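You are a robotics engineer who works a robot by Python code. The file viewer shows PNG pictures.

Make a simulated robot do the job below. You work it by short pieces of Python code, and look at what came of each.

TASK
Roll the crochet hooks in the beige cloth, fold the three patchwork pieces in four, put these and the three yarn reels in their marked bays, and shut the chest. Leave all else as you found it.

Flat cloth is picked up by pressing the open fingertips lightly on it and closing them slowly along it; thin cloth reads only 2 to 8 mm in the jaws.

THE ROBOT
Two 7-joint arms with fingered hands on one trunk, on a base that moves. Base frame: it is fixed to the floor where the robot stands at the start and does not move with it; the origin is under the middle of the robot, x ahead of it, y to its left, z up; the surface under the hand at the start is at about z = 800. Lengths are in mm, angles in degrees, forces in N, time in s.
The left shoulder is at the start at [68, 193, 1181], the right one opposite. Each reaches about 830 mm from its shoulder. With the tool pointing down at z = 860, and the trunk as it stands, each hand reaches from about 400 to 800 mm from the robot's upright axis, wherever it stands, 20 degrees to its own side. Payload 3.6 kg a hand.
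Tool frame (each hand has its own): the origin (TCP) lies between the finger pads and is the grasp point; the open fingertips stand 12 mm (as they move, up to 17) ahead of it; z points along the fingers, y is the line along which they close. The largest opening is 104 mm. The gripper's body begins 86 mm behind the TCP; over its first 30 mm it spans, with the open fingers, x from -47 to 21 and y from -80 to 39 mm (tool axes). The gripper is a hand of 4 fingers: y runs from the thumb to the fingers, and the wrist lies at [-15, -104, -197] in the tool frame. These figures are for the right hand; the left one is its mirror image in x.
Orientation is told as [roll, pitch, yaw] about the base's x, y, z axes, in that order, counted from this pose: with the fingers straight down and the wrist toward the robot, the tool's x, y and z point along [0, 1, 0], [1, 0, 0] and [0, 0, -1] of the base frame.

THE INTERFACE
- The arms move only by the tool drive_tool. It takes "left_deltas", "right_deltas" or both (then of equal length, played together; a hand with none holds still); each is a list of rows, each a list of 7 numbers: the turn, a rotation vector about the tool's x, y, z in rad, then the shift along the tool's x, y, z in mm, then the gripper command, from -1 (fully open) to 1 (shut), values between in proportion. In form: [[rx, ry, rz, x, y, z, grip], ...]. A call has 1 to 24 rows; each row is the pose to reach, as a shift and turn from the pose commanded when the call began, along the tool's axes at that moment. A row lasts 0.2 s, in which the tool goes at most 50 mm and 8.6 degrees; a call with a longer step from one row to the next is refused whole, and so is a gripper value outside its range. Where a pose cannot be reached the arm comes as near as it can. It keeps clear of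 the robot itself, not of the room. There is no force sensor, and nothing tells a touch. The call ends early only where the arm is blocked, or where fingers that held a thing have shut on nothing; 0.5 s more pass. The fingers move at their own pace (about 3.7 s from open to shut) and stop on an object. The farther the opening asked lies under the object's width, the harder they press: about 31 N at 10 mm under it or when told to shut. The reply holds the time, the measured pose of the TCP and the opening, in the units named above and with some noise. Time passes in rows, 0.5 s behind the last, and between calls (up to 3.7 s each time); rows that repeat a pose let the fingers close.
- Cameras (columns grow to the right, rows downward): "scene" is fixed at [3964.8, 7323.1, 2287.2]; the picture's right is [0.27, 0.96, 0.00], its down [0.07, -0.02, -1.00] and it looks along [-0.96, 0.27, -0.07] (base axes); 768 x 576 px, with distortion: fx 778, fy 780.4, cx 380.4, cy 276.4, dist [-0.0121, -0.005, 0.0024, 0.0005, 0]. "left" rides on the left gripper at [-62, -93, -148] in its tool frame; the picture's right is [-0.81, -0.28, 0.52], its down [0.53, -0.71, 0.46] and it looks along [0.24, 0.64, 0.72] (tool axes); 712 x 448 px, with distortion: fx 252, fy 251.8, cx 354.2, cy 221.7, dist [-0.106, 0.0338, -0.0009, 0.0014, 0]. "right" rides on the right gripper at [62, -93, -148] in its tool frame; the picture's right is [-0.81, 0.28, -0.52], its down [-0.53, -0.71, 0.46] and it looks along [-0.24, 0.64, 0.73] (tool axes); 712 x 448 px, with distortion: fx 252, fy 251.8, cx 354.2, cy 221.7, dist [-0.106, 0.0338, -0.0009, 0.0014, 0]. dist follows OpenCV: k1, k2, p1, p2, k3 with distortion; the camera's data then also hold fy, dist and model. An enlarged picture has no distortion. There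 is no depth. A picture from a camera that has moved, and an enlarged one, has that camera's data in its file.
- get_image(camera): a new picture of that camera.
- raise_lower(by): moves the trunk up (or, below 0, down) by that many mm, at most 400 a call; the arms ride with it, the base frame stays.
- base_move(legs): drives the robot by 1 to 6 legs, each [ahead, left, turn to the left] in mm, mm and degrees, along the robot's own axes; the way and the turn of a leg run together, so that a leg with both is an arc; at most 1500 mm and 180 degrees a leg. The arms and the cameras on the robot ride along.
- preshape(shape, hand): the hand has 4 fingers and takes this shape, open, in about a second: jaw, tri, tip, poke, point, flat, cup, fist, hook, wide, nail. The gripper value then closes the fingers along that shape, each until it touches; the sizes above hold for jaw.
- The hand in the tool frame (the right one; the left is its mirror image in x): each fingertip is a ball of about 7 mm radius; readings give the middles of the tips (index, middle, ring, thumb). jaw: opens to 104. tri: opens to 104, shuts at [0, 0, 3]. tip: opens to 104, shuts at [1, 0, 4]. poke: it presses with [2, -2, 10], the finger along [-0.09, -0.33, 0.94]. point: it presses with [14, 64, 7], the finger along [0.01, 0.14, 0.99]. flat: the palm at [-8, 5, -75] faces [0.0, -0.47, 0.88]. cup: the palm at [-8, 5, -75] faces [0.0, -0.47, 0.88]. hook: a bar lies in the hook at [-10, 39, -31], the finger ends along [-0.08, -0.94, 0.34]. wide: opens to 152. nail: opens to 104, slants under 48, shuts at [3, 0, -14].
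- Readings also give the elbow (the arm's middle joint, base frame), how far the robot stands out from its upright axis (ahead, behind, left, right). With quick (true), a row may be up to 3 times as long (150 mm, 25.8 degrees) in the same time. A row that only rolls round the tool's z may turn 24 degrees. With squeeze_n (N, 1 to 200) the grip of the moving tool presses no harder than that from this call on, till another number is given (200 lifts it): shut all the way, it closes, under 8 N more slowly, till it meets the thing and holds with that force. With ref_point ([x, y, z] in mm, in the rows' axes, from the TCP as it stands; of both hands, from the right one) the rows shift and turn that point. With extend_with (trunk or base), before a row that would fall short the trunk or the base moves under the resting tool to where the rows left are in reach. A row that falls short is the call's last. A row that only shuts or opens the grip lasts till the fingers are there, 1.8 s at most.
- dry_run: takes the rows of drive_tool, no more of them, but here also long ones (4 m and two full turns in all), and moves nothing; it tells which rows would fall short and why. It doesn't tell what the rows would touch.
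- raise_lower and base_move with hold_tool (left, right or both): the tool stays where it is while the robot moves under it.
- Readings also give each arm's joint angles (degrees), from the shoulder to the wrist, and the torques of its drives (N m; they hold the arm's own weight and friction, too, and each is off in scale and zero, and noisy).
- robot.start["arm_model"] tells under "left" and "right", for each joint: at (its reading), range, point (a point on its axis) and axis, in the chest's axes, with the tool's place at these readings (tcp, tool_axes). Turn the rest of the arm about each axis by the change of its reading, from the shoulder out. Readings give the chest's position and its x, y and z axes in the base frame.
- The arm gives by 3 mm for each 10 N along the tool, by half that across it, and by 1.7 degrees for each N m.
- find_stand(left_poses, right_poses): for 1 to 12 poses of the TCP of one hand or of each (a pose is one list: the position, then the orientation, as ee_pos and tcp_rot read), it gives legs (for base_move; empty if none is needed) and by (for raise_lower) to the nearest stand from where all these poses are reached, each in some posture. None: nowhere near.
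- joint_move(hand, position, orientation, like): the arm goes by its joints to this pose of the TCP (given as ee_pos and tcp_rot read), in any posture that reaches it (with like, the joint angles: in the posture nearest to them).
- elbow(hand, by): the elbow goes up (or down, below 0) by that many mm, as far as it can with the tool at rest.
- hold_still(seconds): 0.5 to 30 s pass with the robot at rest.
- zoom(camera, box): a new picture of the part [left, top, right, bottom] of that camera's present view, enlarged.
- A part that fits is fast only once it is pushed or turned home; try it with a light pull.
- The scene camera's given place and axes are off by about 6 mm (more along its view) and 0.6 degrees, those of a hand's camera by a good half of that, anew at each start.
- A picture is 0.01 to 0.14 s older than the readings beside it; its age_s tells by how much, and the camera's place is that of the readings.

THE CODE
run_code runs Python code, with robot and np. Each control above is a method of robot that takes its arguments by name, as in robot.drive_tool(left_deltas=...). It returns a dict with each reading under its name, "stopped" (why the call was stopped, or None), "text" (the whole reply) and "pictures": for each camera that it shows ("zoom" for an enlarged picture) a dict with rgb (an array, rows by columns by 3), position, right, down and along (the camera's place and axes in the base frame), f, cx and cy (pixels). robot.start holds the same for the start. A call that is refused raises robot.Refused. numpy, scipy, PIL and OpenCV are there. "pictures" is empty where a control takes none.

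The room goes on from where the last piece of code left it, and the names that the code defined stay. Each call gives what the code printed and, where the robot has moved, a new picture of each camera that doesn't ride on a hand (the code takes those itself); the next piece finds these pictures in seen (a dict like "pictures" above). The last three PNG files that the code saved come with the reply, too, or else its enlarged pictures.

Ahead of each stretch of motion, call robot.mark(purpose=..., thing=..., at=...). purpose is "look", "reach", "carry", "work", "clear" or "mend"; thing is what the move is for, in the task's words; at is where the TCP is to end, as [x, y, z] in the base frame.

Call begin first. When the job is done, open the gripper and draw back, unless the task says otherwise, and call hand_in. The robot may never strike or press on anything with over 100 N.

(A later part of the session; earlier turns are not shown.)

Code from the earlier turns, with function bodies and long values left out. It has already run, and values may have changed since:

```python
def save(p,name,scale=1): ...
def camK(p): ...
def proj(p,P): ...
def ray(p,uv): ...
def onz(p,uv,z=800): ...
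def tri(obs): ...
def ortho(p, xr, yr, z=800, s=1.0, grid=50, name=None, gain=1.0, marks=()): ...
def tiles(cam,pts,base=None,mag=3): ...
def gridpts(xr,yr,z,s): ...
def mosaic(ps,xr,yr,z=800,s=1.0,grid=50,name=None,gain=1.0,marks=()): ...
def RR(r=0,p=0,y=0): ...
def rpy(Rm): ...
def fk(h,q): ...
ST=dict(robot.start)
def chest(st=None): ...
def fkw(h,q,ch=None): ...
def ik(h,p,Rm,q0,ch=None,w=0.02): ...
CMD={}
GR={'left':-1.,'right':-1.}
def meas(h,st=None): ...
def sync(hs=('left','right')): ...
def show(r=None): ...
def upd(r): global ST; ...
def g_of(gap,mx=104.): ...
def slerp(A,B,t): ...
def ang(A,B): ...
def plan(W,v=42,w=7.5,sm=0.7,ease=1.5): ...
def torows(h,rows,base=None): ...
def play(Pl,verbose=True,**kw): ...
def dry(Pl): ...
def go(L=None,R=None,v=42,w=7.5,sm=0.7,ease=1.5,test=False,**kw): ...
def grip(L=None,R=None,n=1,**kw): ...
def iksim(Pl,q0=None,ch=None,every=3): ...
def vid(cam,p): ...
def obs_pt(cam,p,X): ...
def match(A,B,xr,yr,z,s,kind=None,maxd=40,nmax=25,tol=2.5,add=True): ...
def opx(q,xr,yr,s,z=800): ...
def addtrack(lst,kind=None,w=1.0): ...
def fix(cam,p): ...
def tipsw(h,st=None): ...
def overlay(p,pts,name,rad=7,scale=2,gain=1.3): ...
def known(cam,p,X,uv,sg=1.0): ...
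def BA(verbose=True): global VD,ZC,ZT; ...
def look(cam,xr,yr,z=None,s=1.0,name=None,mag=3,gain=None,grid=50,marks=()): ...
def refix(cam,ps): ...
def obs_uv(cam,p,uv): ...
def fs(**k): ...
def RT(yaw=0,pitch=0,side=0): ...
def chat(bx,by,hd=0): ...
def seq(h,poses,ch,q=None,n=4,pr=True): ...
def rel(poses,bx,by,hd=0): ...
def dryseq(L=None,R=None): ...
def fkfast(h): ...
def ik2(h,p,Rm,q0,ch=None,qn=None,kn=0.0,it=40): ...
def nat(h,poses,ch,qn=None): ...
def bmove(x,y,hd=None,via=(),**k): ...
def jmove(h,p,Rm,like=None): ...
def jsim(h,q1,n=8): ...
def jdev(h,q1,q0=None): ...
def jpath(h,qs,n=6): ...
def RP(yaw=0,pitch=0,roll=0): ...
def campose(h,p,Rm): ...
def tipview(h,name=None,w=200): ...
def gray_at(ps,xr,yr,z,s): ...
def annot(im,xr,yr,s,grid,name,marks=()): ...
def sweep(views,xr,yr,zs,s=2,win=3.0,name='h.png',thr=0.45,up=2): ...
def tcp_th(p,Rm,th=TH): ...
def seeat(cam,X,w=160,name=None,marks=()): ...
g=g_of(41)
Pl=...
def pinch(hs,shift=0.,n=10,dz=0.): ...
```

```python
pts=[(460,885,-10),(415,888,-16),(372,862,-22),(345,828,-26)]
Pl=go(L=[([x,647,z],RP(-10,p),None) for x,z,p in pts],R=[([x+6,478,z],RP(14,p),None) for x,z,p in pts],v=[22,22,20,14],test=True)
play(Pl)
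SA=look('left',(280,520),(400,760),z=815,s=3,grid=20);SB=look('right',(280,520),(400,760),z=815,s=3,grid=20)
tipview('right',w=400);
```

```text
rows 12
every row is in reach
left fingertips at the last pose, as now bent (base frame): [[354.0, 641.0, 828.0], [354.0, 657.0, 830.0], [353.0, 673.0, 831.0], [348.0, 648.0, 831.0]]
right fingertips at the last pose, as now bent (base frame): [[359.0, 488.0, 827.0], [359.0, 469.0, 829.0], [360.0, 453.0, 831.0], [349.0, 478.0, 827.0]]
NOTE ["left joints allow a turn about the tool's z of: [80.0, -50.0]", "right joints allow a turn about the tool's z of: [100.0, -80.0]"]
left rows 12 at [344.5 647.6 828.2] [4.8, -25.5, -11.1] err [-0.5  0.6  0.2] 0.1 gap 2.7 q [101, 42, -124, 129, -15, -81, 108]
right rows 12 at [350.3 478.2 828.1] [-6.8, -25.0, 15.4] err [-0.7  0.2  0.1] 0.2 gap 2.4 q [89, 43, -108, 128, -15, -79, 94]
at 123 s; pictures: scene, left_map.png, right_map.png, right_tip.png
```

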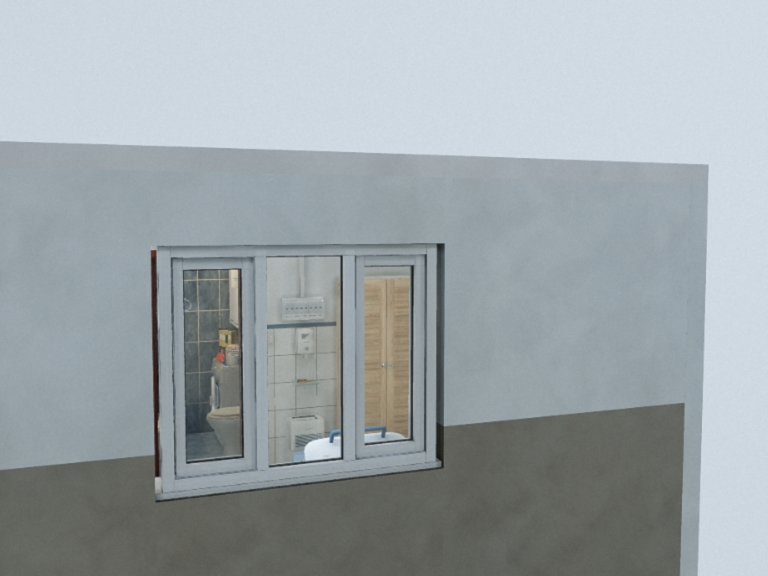

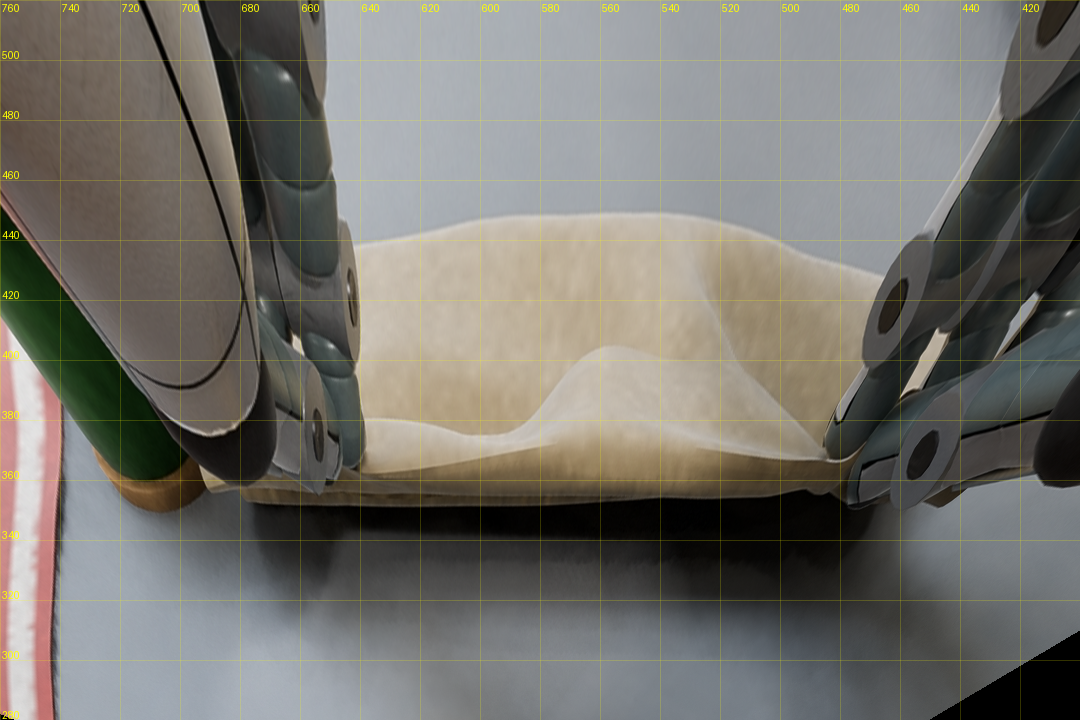

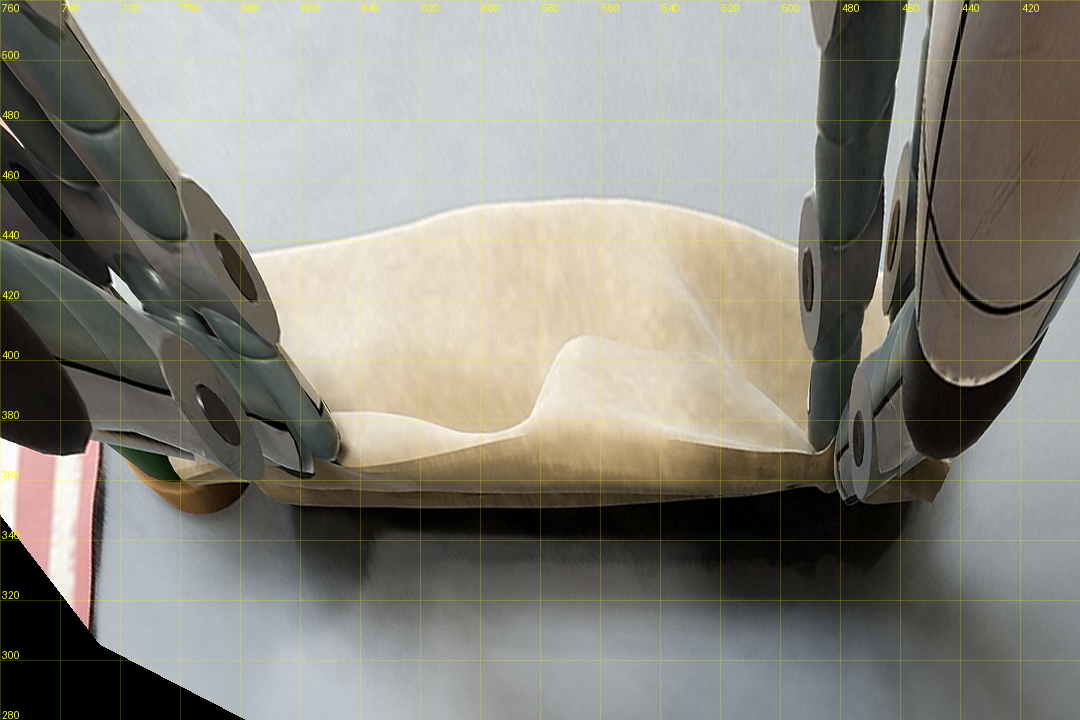

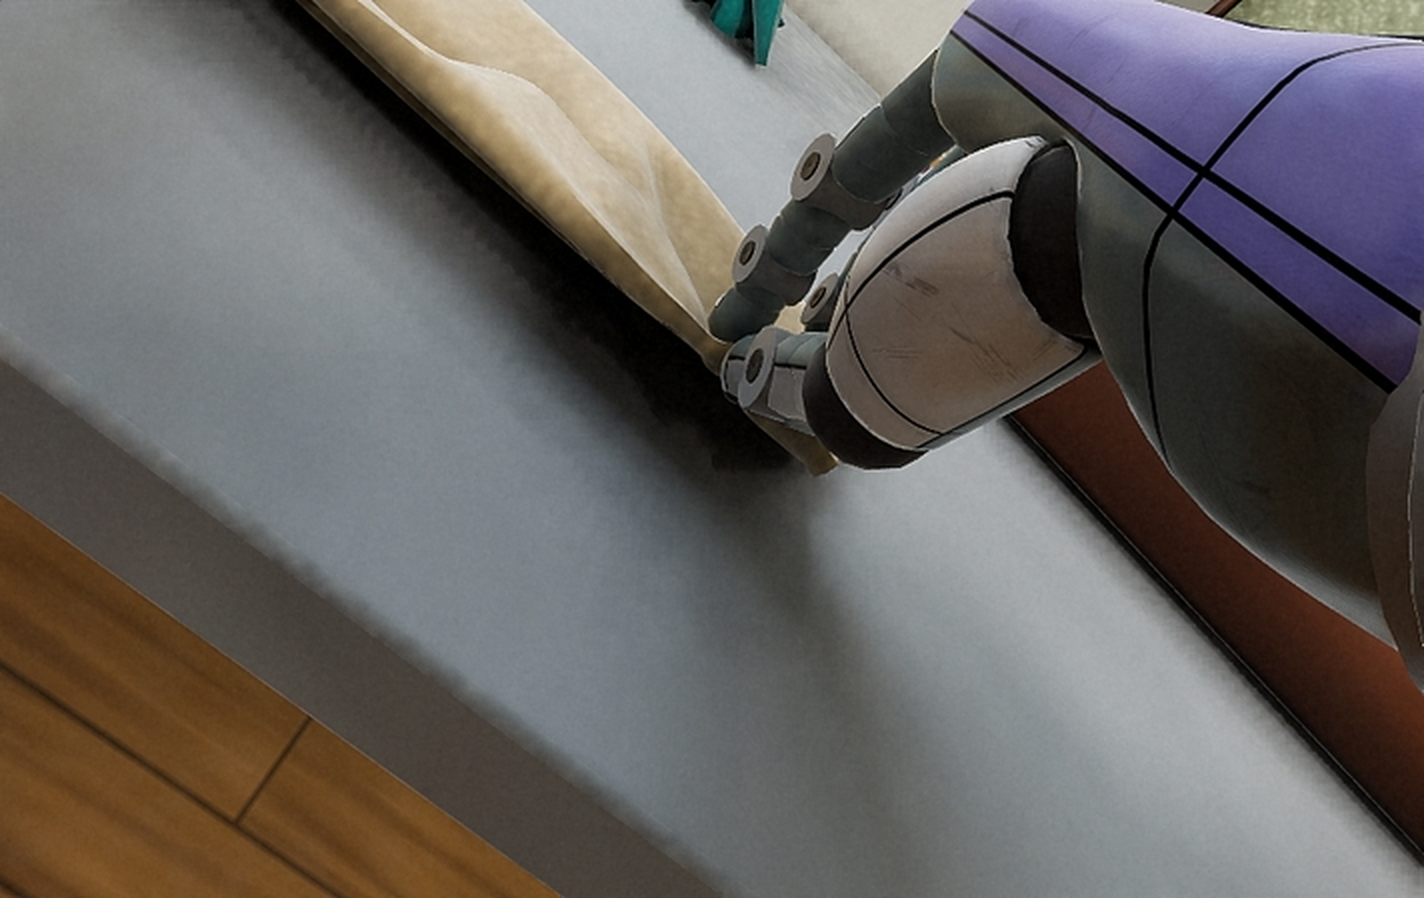

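```python
g=g_of(20)
go(L=[([340,647,826],None,g)],R=[([346,478,826],None,g)],v=1.4,ease=0)
robot.mark(purpose='clear',thing='beige cloth',at=[370,470,900])
Pl=go(L=[([312,647,821],RP(-10,-18),None),([305,647,840],RP(-10,-10),None),([370,655,910],RP(-10,10),None)],R=[([318,478,821],RP(14,-18),None),([311,478,840],RP(14,-10),None),([376,470,910],RP(14,10),None)],v=[12,15,35],test=True,sm=0.5)
play(Pl)
SA=look('left',(280,480),(400,760),z=812,s=3,grid=20);SB=look('right',(280,480),(400,760),z=812,s=3,grid=20)
HZ=sweep([SA,SB],(300,460),(420,710),np.arange(796,845,1.0))
```

```text
NOTE ["left joints allow a turn about the tool's z of: [80.0, -50.0]", "right joints allow a turn about the tool's z of: [100.0, -80.0]"]
left rows 4 at [340.  647.4 826. ] [4.8, -25.5, -11.1] err [0.  0.4 0. ] 0.1 gap 20.2 q [101, 42, -124, 130, -16, -81, 108]
right rows 4 at [346.1 478.1 826. ] [-6.8, -25.0, 15.4] err [0.1 0.1 0. ] 0.2 gap 20.8 q [88, 43, -109, 128, -16, -80, 94]
rows 8
every row is in reach
left fingertips at the last pose, as now bent (base frame): [[385.0, 646.0, 903.0], [388.0, 663.0, 903.0], [391.0, 679.0, 905.0], [353.0, 658.0, 910.0]]
right fingertips at the last pose, as now bent (base frame): [[390.0, 480.0, 903.0], [394.0, 463.0, 903.0], [400.0, 448.0, 905.0], [358.0, 466.0, 910.0]]
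NOTE ["left joints allow a turn about the tool's z of: [200.0, -140.0]", "right joints allow a turn about the tool's z of: [130.0, -200.0]"]
left rows 8 at [370.1 655.6 910.4] [-1.6, 9.8, -10.4] err [0.1 0.6 0.4] 0.3 gap 21.1 q [128, 44, -114, 118, 62, -60, 74]
right rows 8 at [375.7 470.3 909.8] [2.4, 9.7, 14.4] err [-0.3  0.3 -0.2] 0.2 gap 21.3 q [111, 44, -94, 116, 58, -70, 66]
at 126 s; pictures: scene, left_map.png, right_map.png, h.png
```

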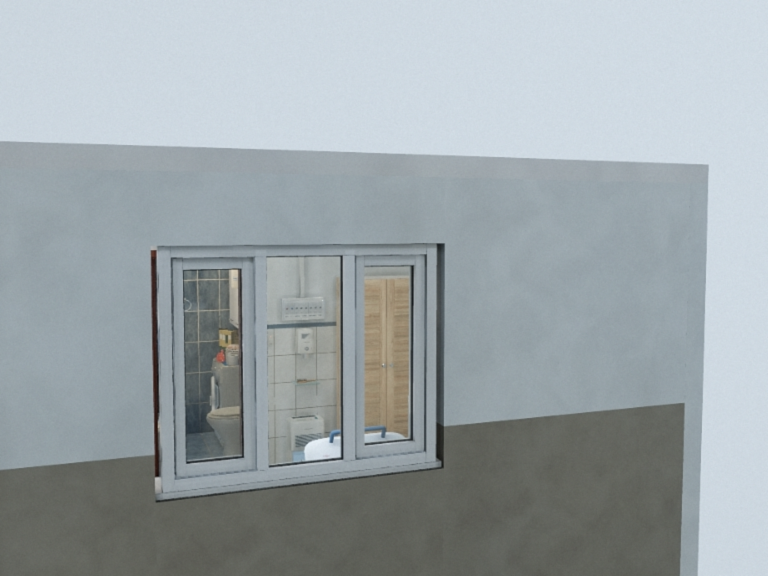

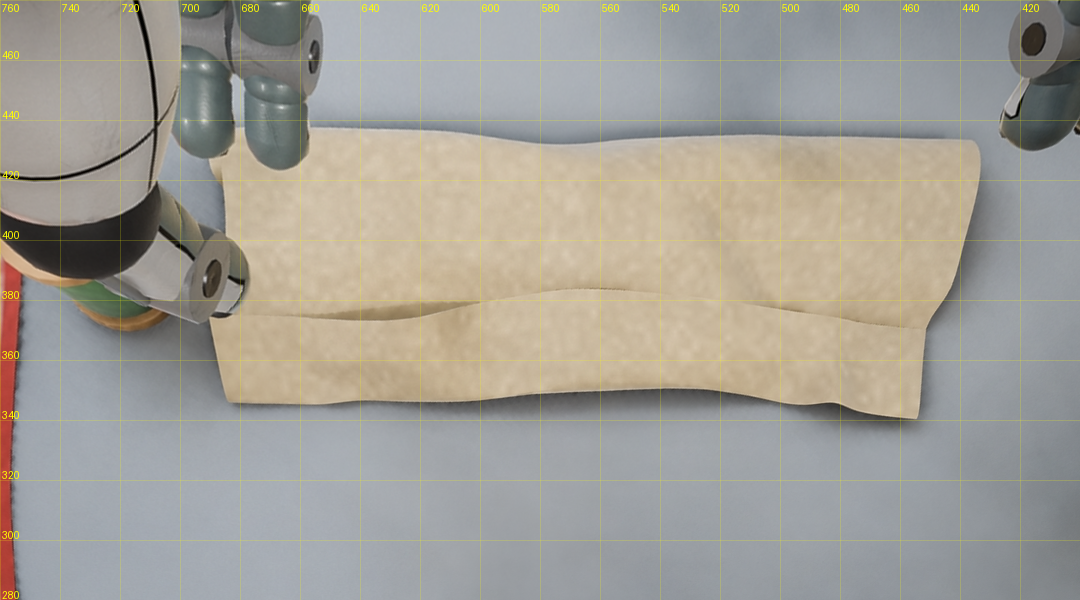

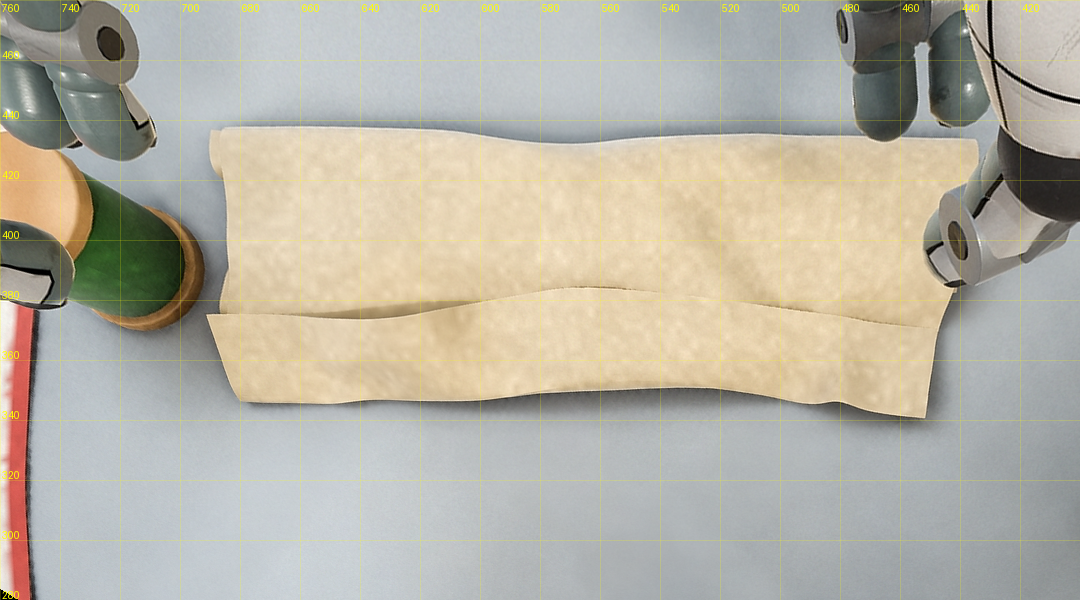

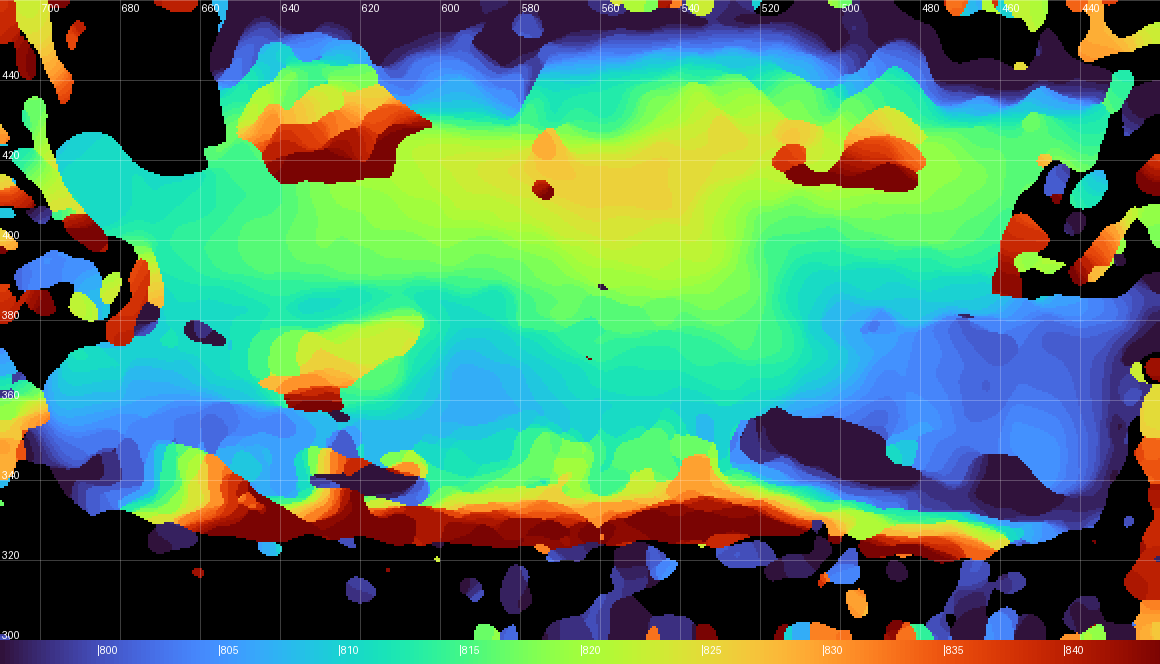

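```python
a=seeat('right',[375,620,818],90);b=seeat('left',[375,620,818],90)
mosaic(SA,(340,420),(570,680),z=825,s=8,grid=10,name='c.png');
```

```text
at 126 s; pictures: right_see.png, left_see.png, c.png
```

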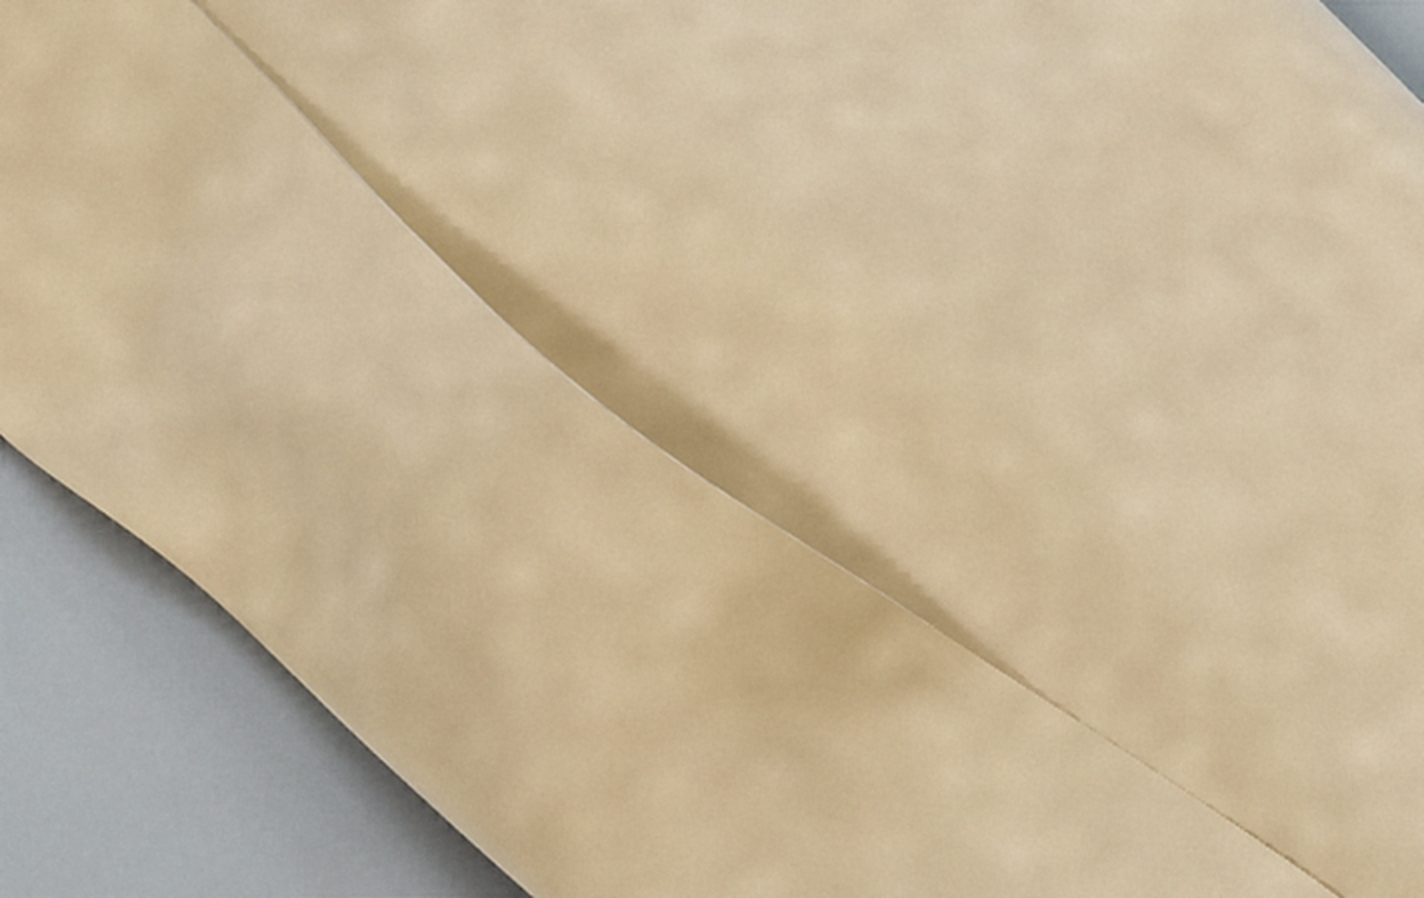

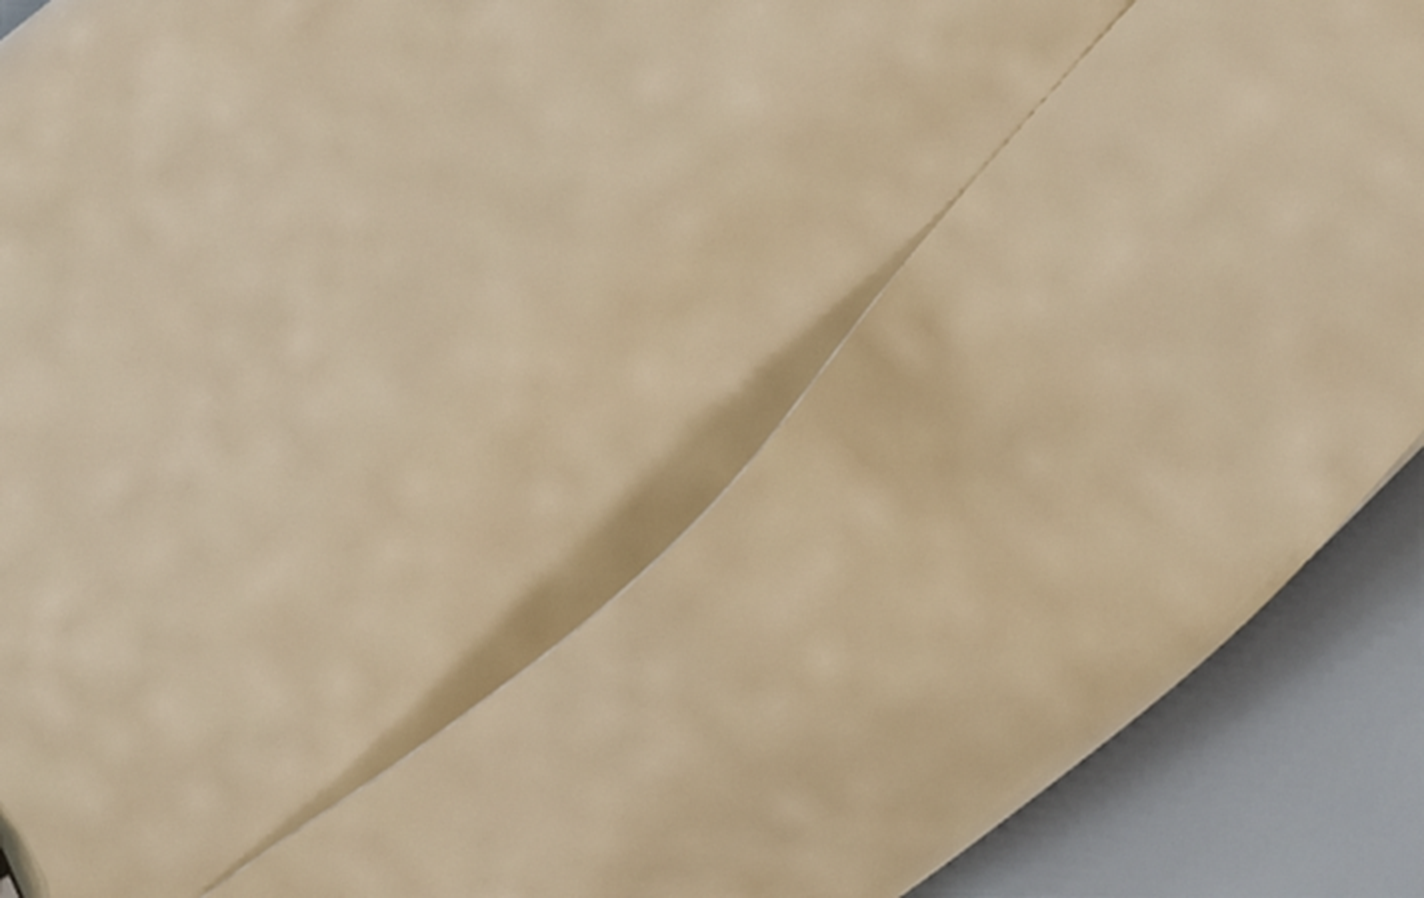

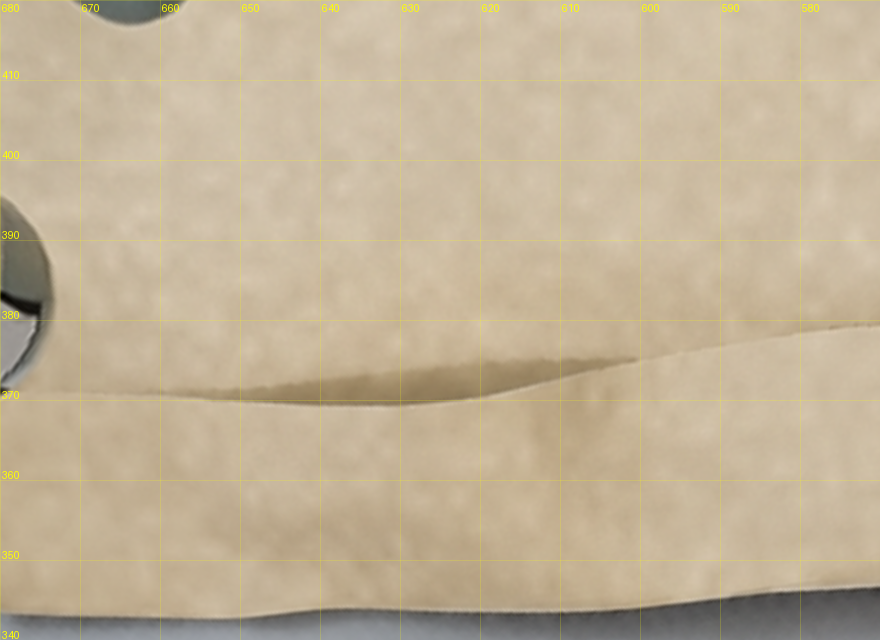

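```python
robot.mark(purpose='reach',thing='roll of crochet hooks',at=[402,623,813])
g=g_of(68);TH=np.array([0,-41.5,3.0]);Rm=RP(2.5)
WR=[(tcp_th(p,Rm,TH),Rm,g) for p in ([385,600,880],[387,622,845],[386,622,826.5],[371,622,824],[361,622,817],[361,622,810])]
WL=[([400,830,925],RP(-25,5),g_of(44))]+[(None,None,None)]*5
Pl=go(L=WL,R=WR,v=[30,20,12,8,8,6],sm=0.35,test=True)
play(Pl);print(tipsw('right').round(1))
tipview('right',w=340);seeat('left',[395,620,812],200);
```

```text
rows 16
every row is in reach
left fingertips at the last pose, as now bent (base frame): [[412.0, 818.0, 920.0], [420.0, 833.0, 919.0], [427.0, 848.0, 922.0], [383.0, 838.0, 924.0]]
right fingertips at the last pose, as now bent (base frame): [[419.0, 631.0, 809.0], [420.0, 614.0, 809.0], [422.0, 598.0, 812.0], [384.0, 623.0, 810.0]]
NOTE ["left joints allow a turn about the tool's z of: [160.0, -180.0]", "right joints allow a turn about the tool's z of: [90.0, -60.0]"]
left rows 16 at [399.9 830.5 925.1] [-2.4, 4.7, -25.1] err [-0.1  0.5  0.1] 0.3 gap 40.8 q [131, 69, -117, 106, 86, -44, 13]
right rows 16 at [402.4 623.8 812.6] [0.1, 0.2, 2.6] err [-0.1 -0.  -0.4] 0.2 gap 66.2 q [99, 11, -100, 94, 33, -77, 93]
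[[443.3 631.9 809. ]
 [444.  614.6 808.6]
 [445.9 598.6 812.3]
 [360.7 621.  809.4]]
at 130 s; pictures: scene, right_tip.png, left_see.png
```

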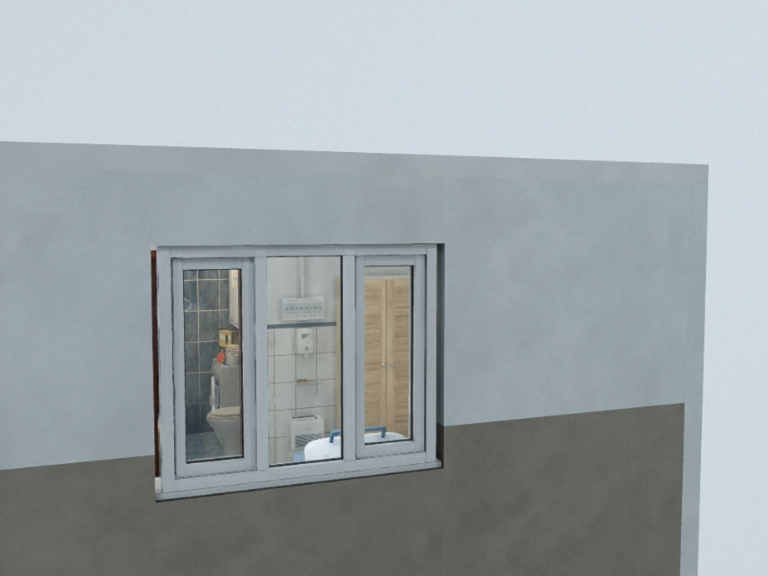

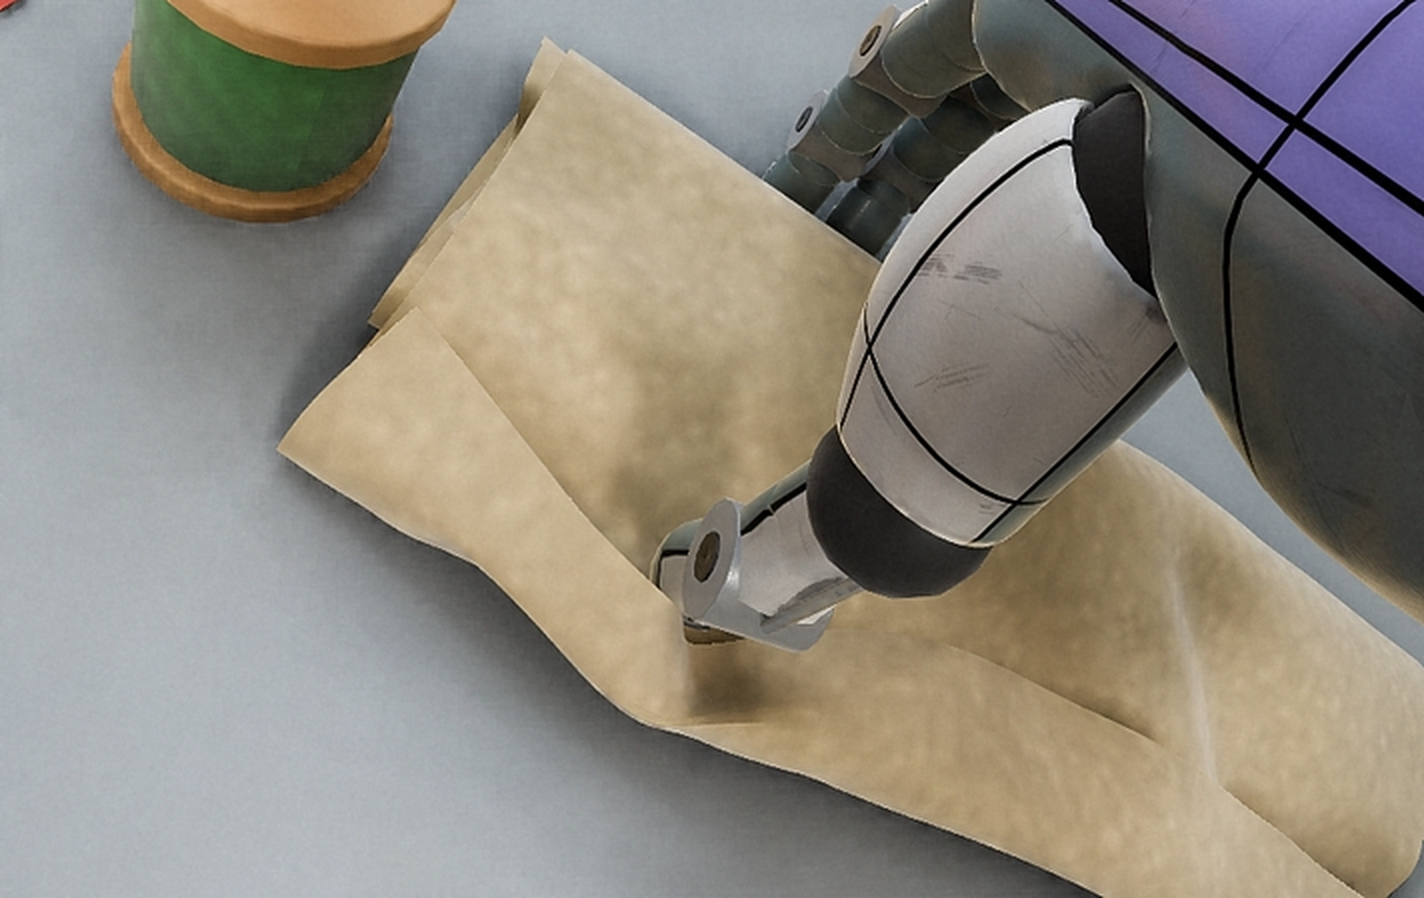

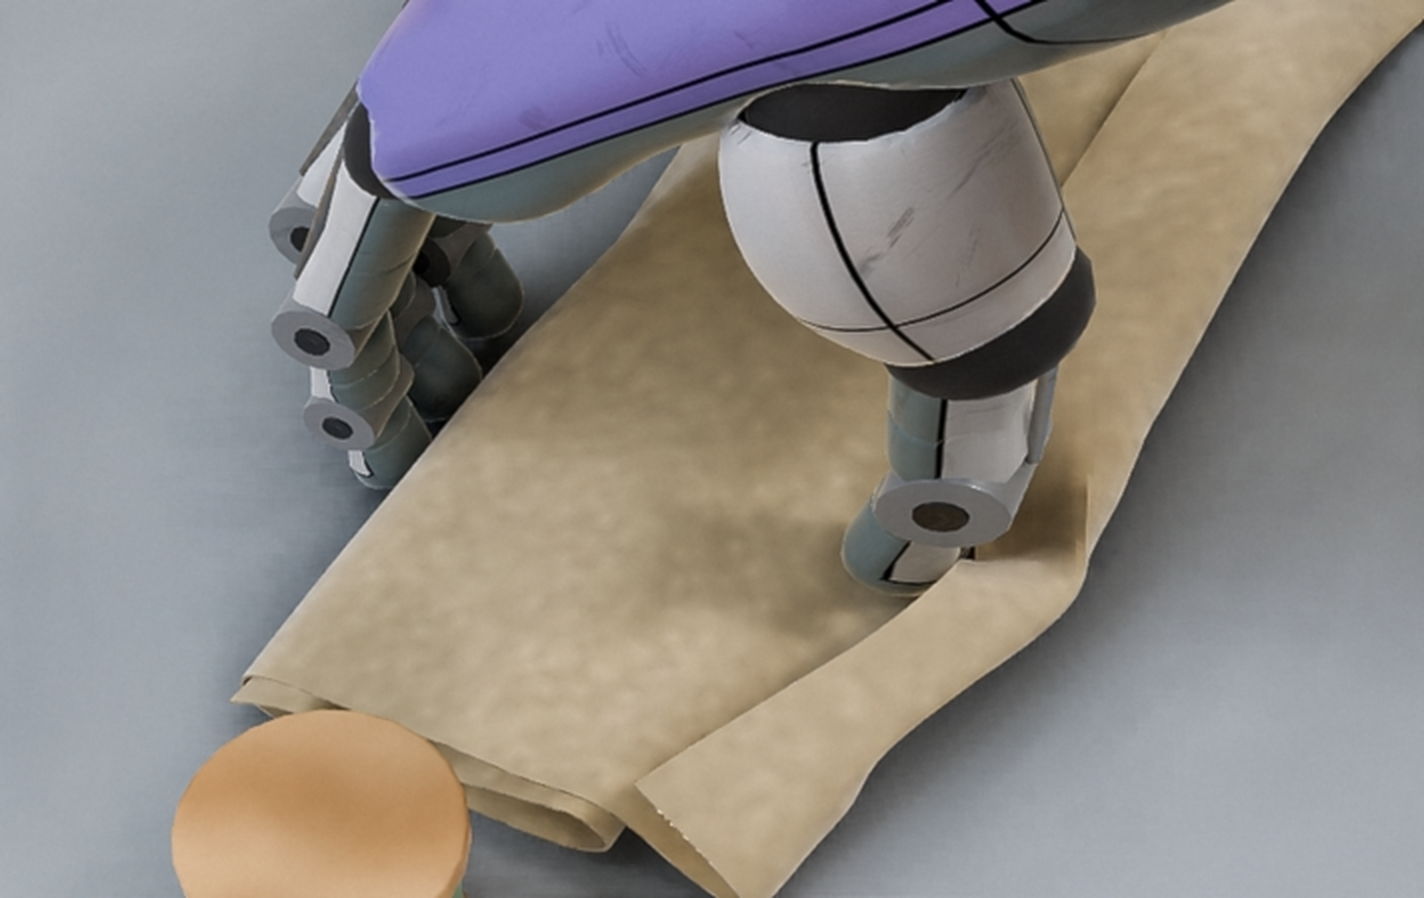

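```python
robot.mark(purpose='work',thing='roll of crochet hooks, roll onto the last of the cloth',at=[370,615,815])
p=CMD['right'][0]
go(R=[(p+[2,0,0],None,g_of(44))],v=0.4,ease=0,squeeze_n=12)
grip(R=1.0,squeeze_n=12)
print(ST['right_fingertips'])
go(R=[(CMD['right'][0]+[4,0,20],None,None)],v=7,ease=1)
print(ST['right_fingertips'])
tipview('right',w=340);seeat('left',[405,600,825],220);
```

```text
NOTE ["right joints allow a turn about the tool's z of: [90.0, -60.0]"]
right rows 5 at [404.5 624.3 813.2] [0.1, 0.2, 2.6] err [0.  0.5 0.2] 0.2 gap 40.2 q [100, 11, -101, 93, 34, -76, 93]
NOTE ["right joints allow a turn about the tool's z of: [90.0, -60.0]"]
right rows 1 at [404.5 623.9 813. ] [0.1, 0.2, 2.6] err [0.  0.1 0. ] 0.2 gap 38.1 q [100, 11, -101, 93, 34, -76, 93]
[[6.6, 26.8, 4.5], [-11.8, 26.4, 4.4], [-27.5, 25.8, 0.0], [1.1, -23.9, 2.5]]
NOTE ["right joints allow a turn about the tool's z of: [90.0, -60.0]"]
right rows 4 at [408.3 624.1 833. ] [0.2, 0.1, 2.6] err [-0.2  0.3  0. ] 0.2 gap 37.8 q [101, 12, -99, 94, 36, -78, 92]
[[6.6, 26.8, 4.5], [-11.4, 26.4, 3.8], [-27.5, 25.8, 0.0], [1.1, -23.9, 2.5]]
at 137 s; pictures: scene, right_tip.png, left_see.png
```

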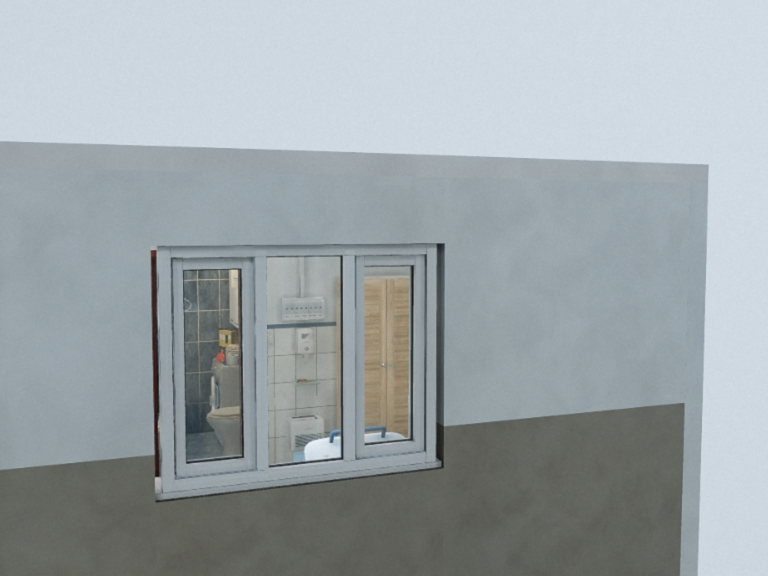

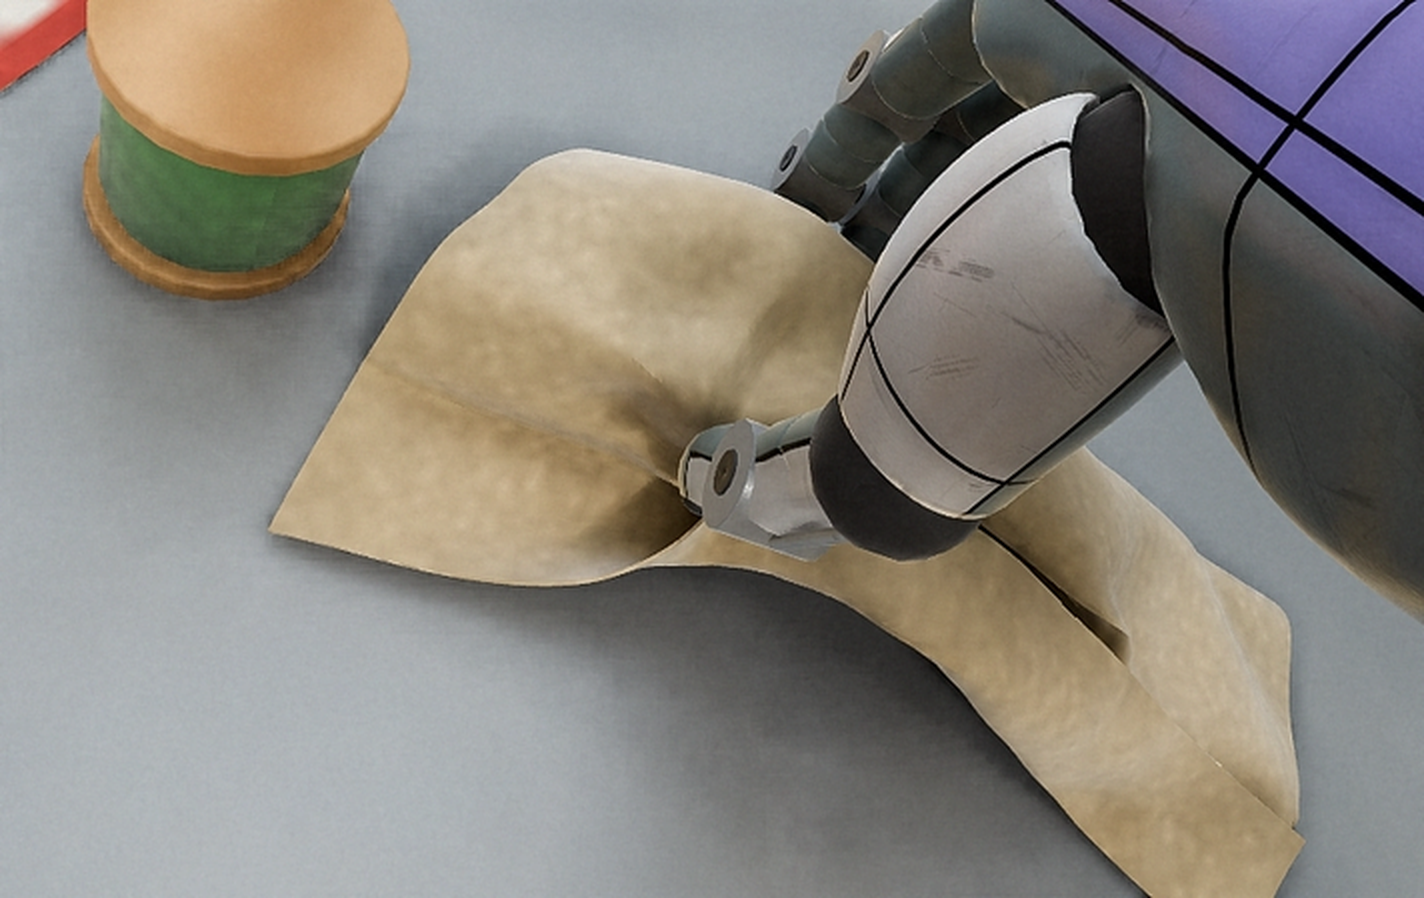

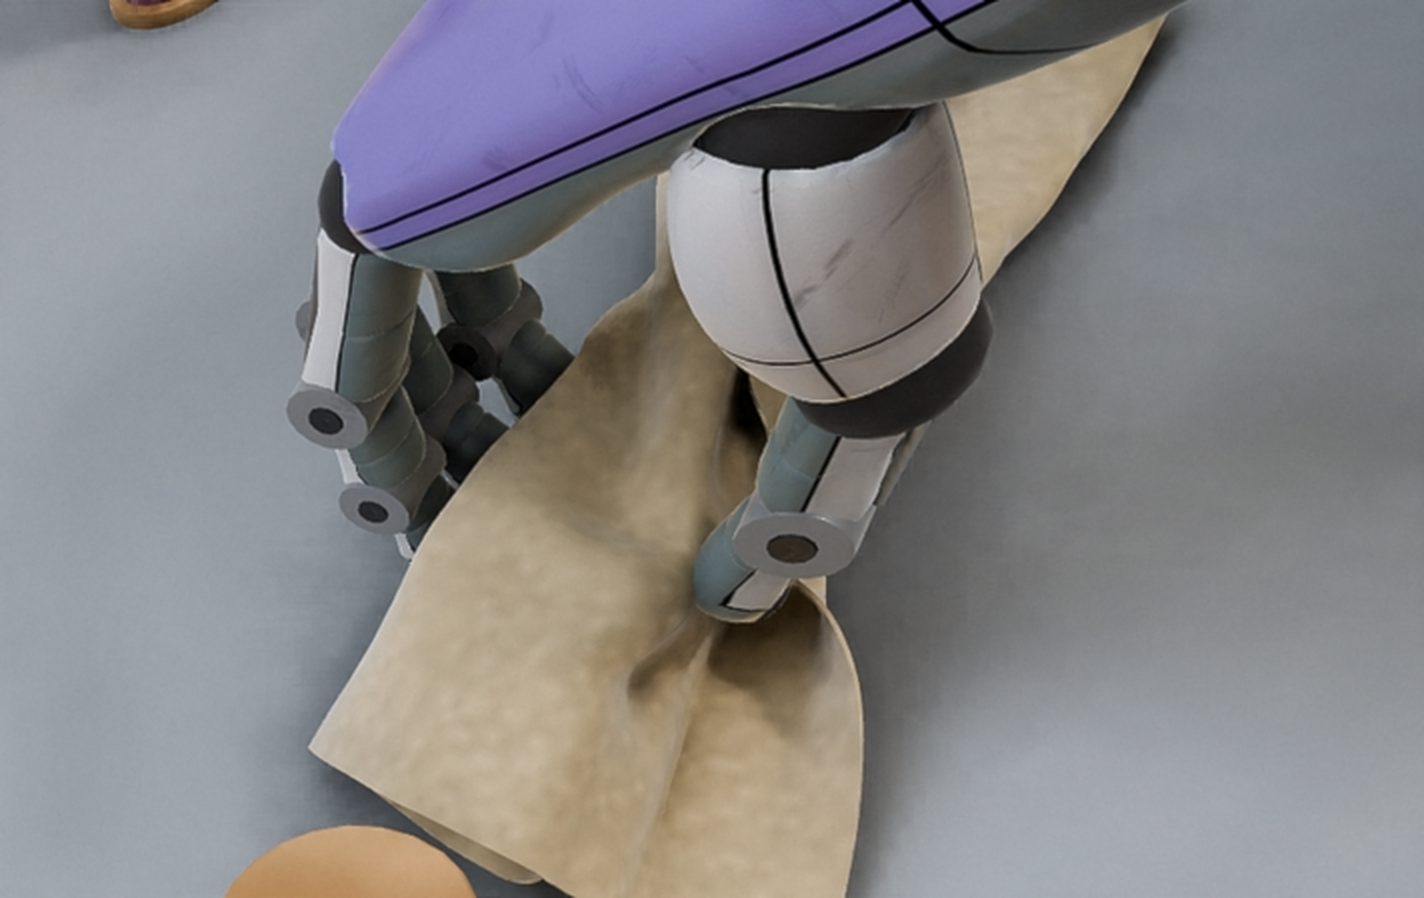

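```python
for c in ('left','right'):
    b=robot.get_image(camera=c)['pictures'][c];overlay(b,[],c+'.png',gain=1.3 if c=='right' else 1)
seeat('right',[405,500,815],200);
```

```text
at 144 s; pictures: left.png, right.png, right_see.png
```

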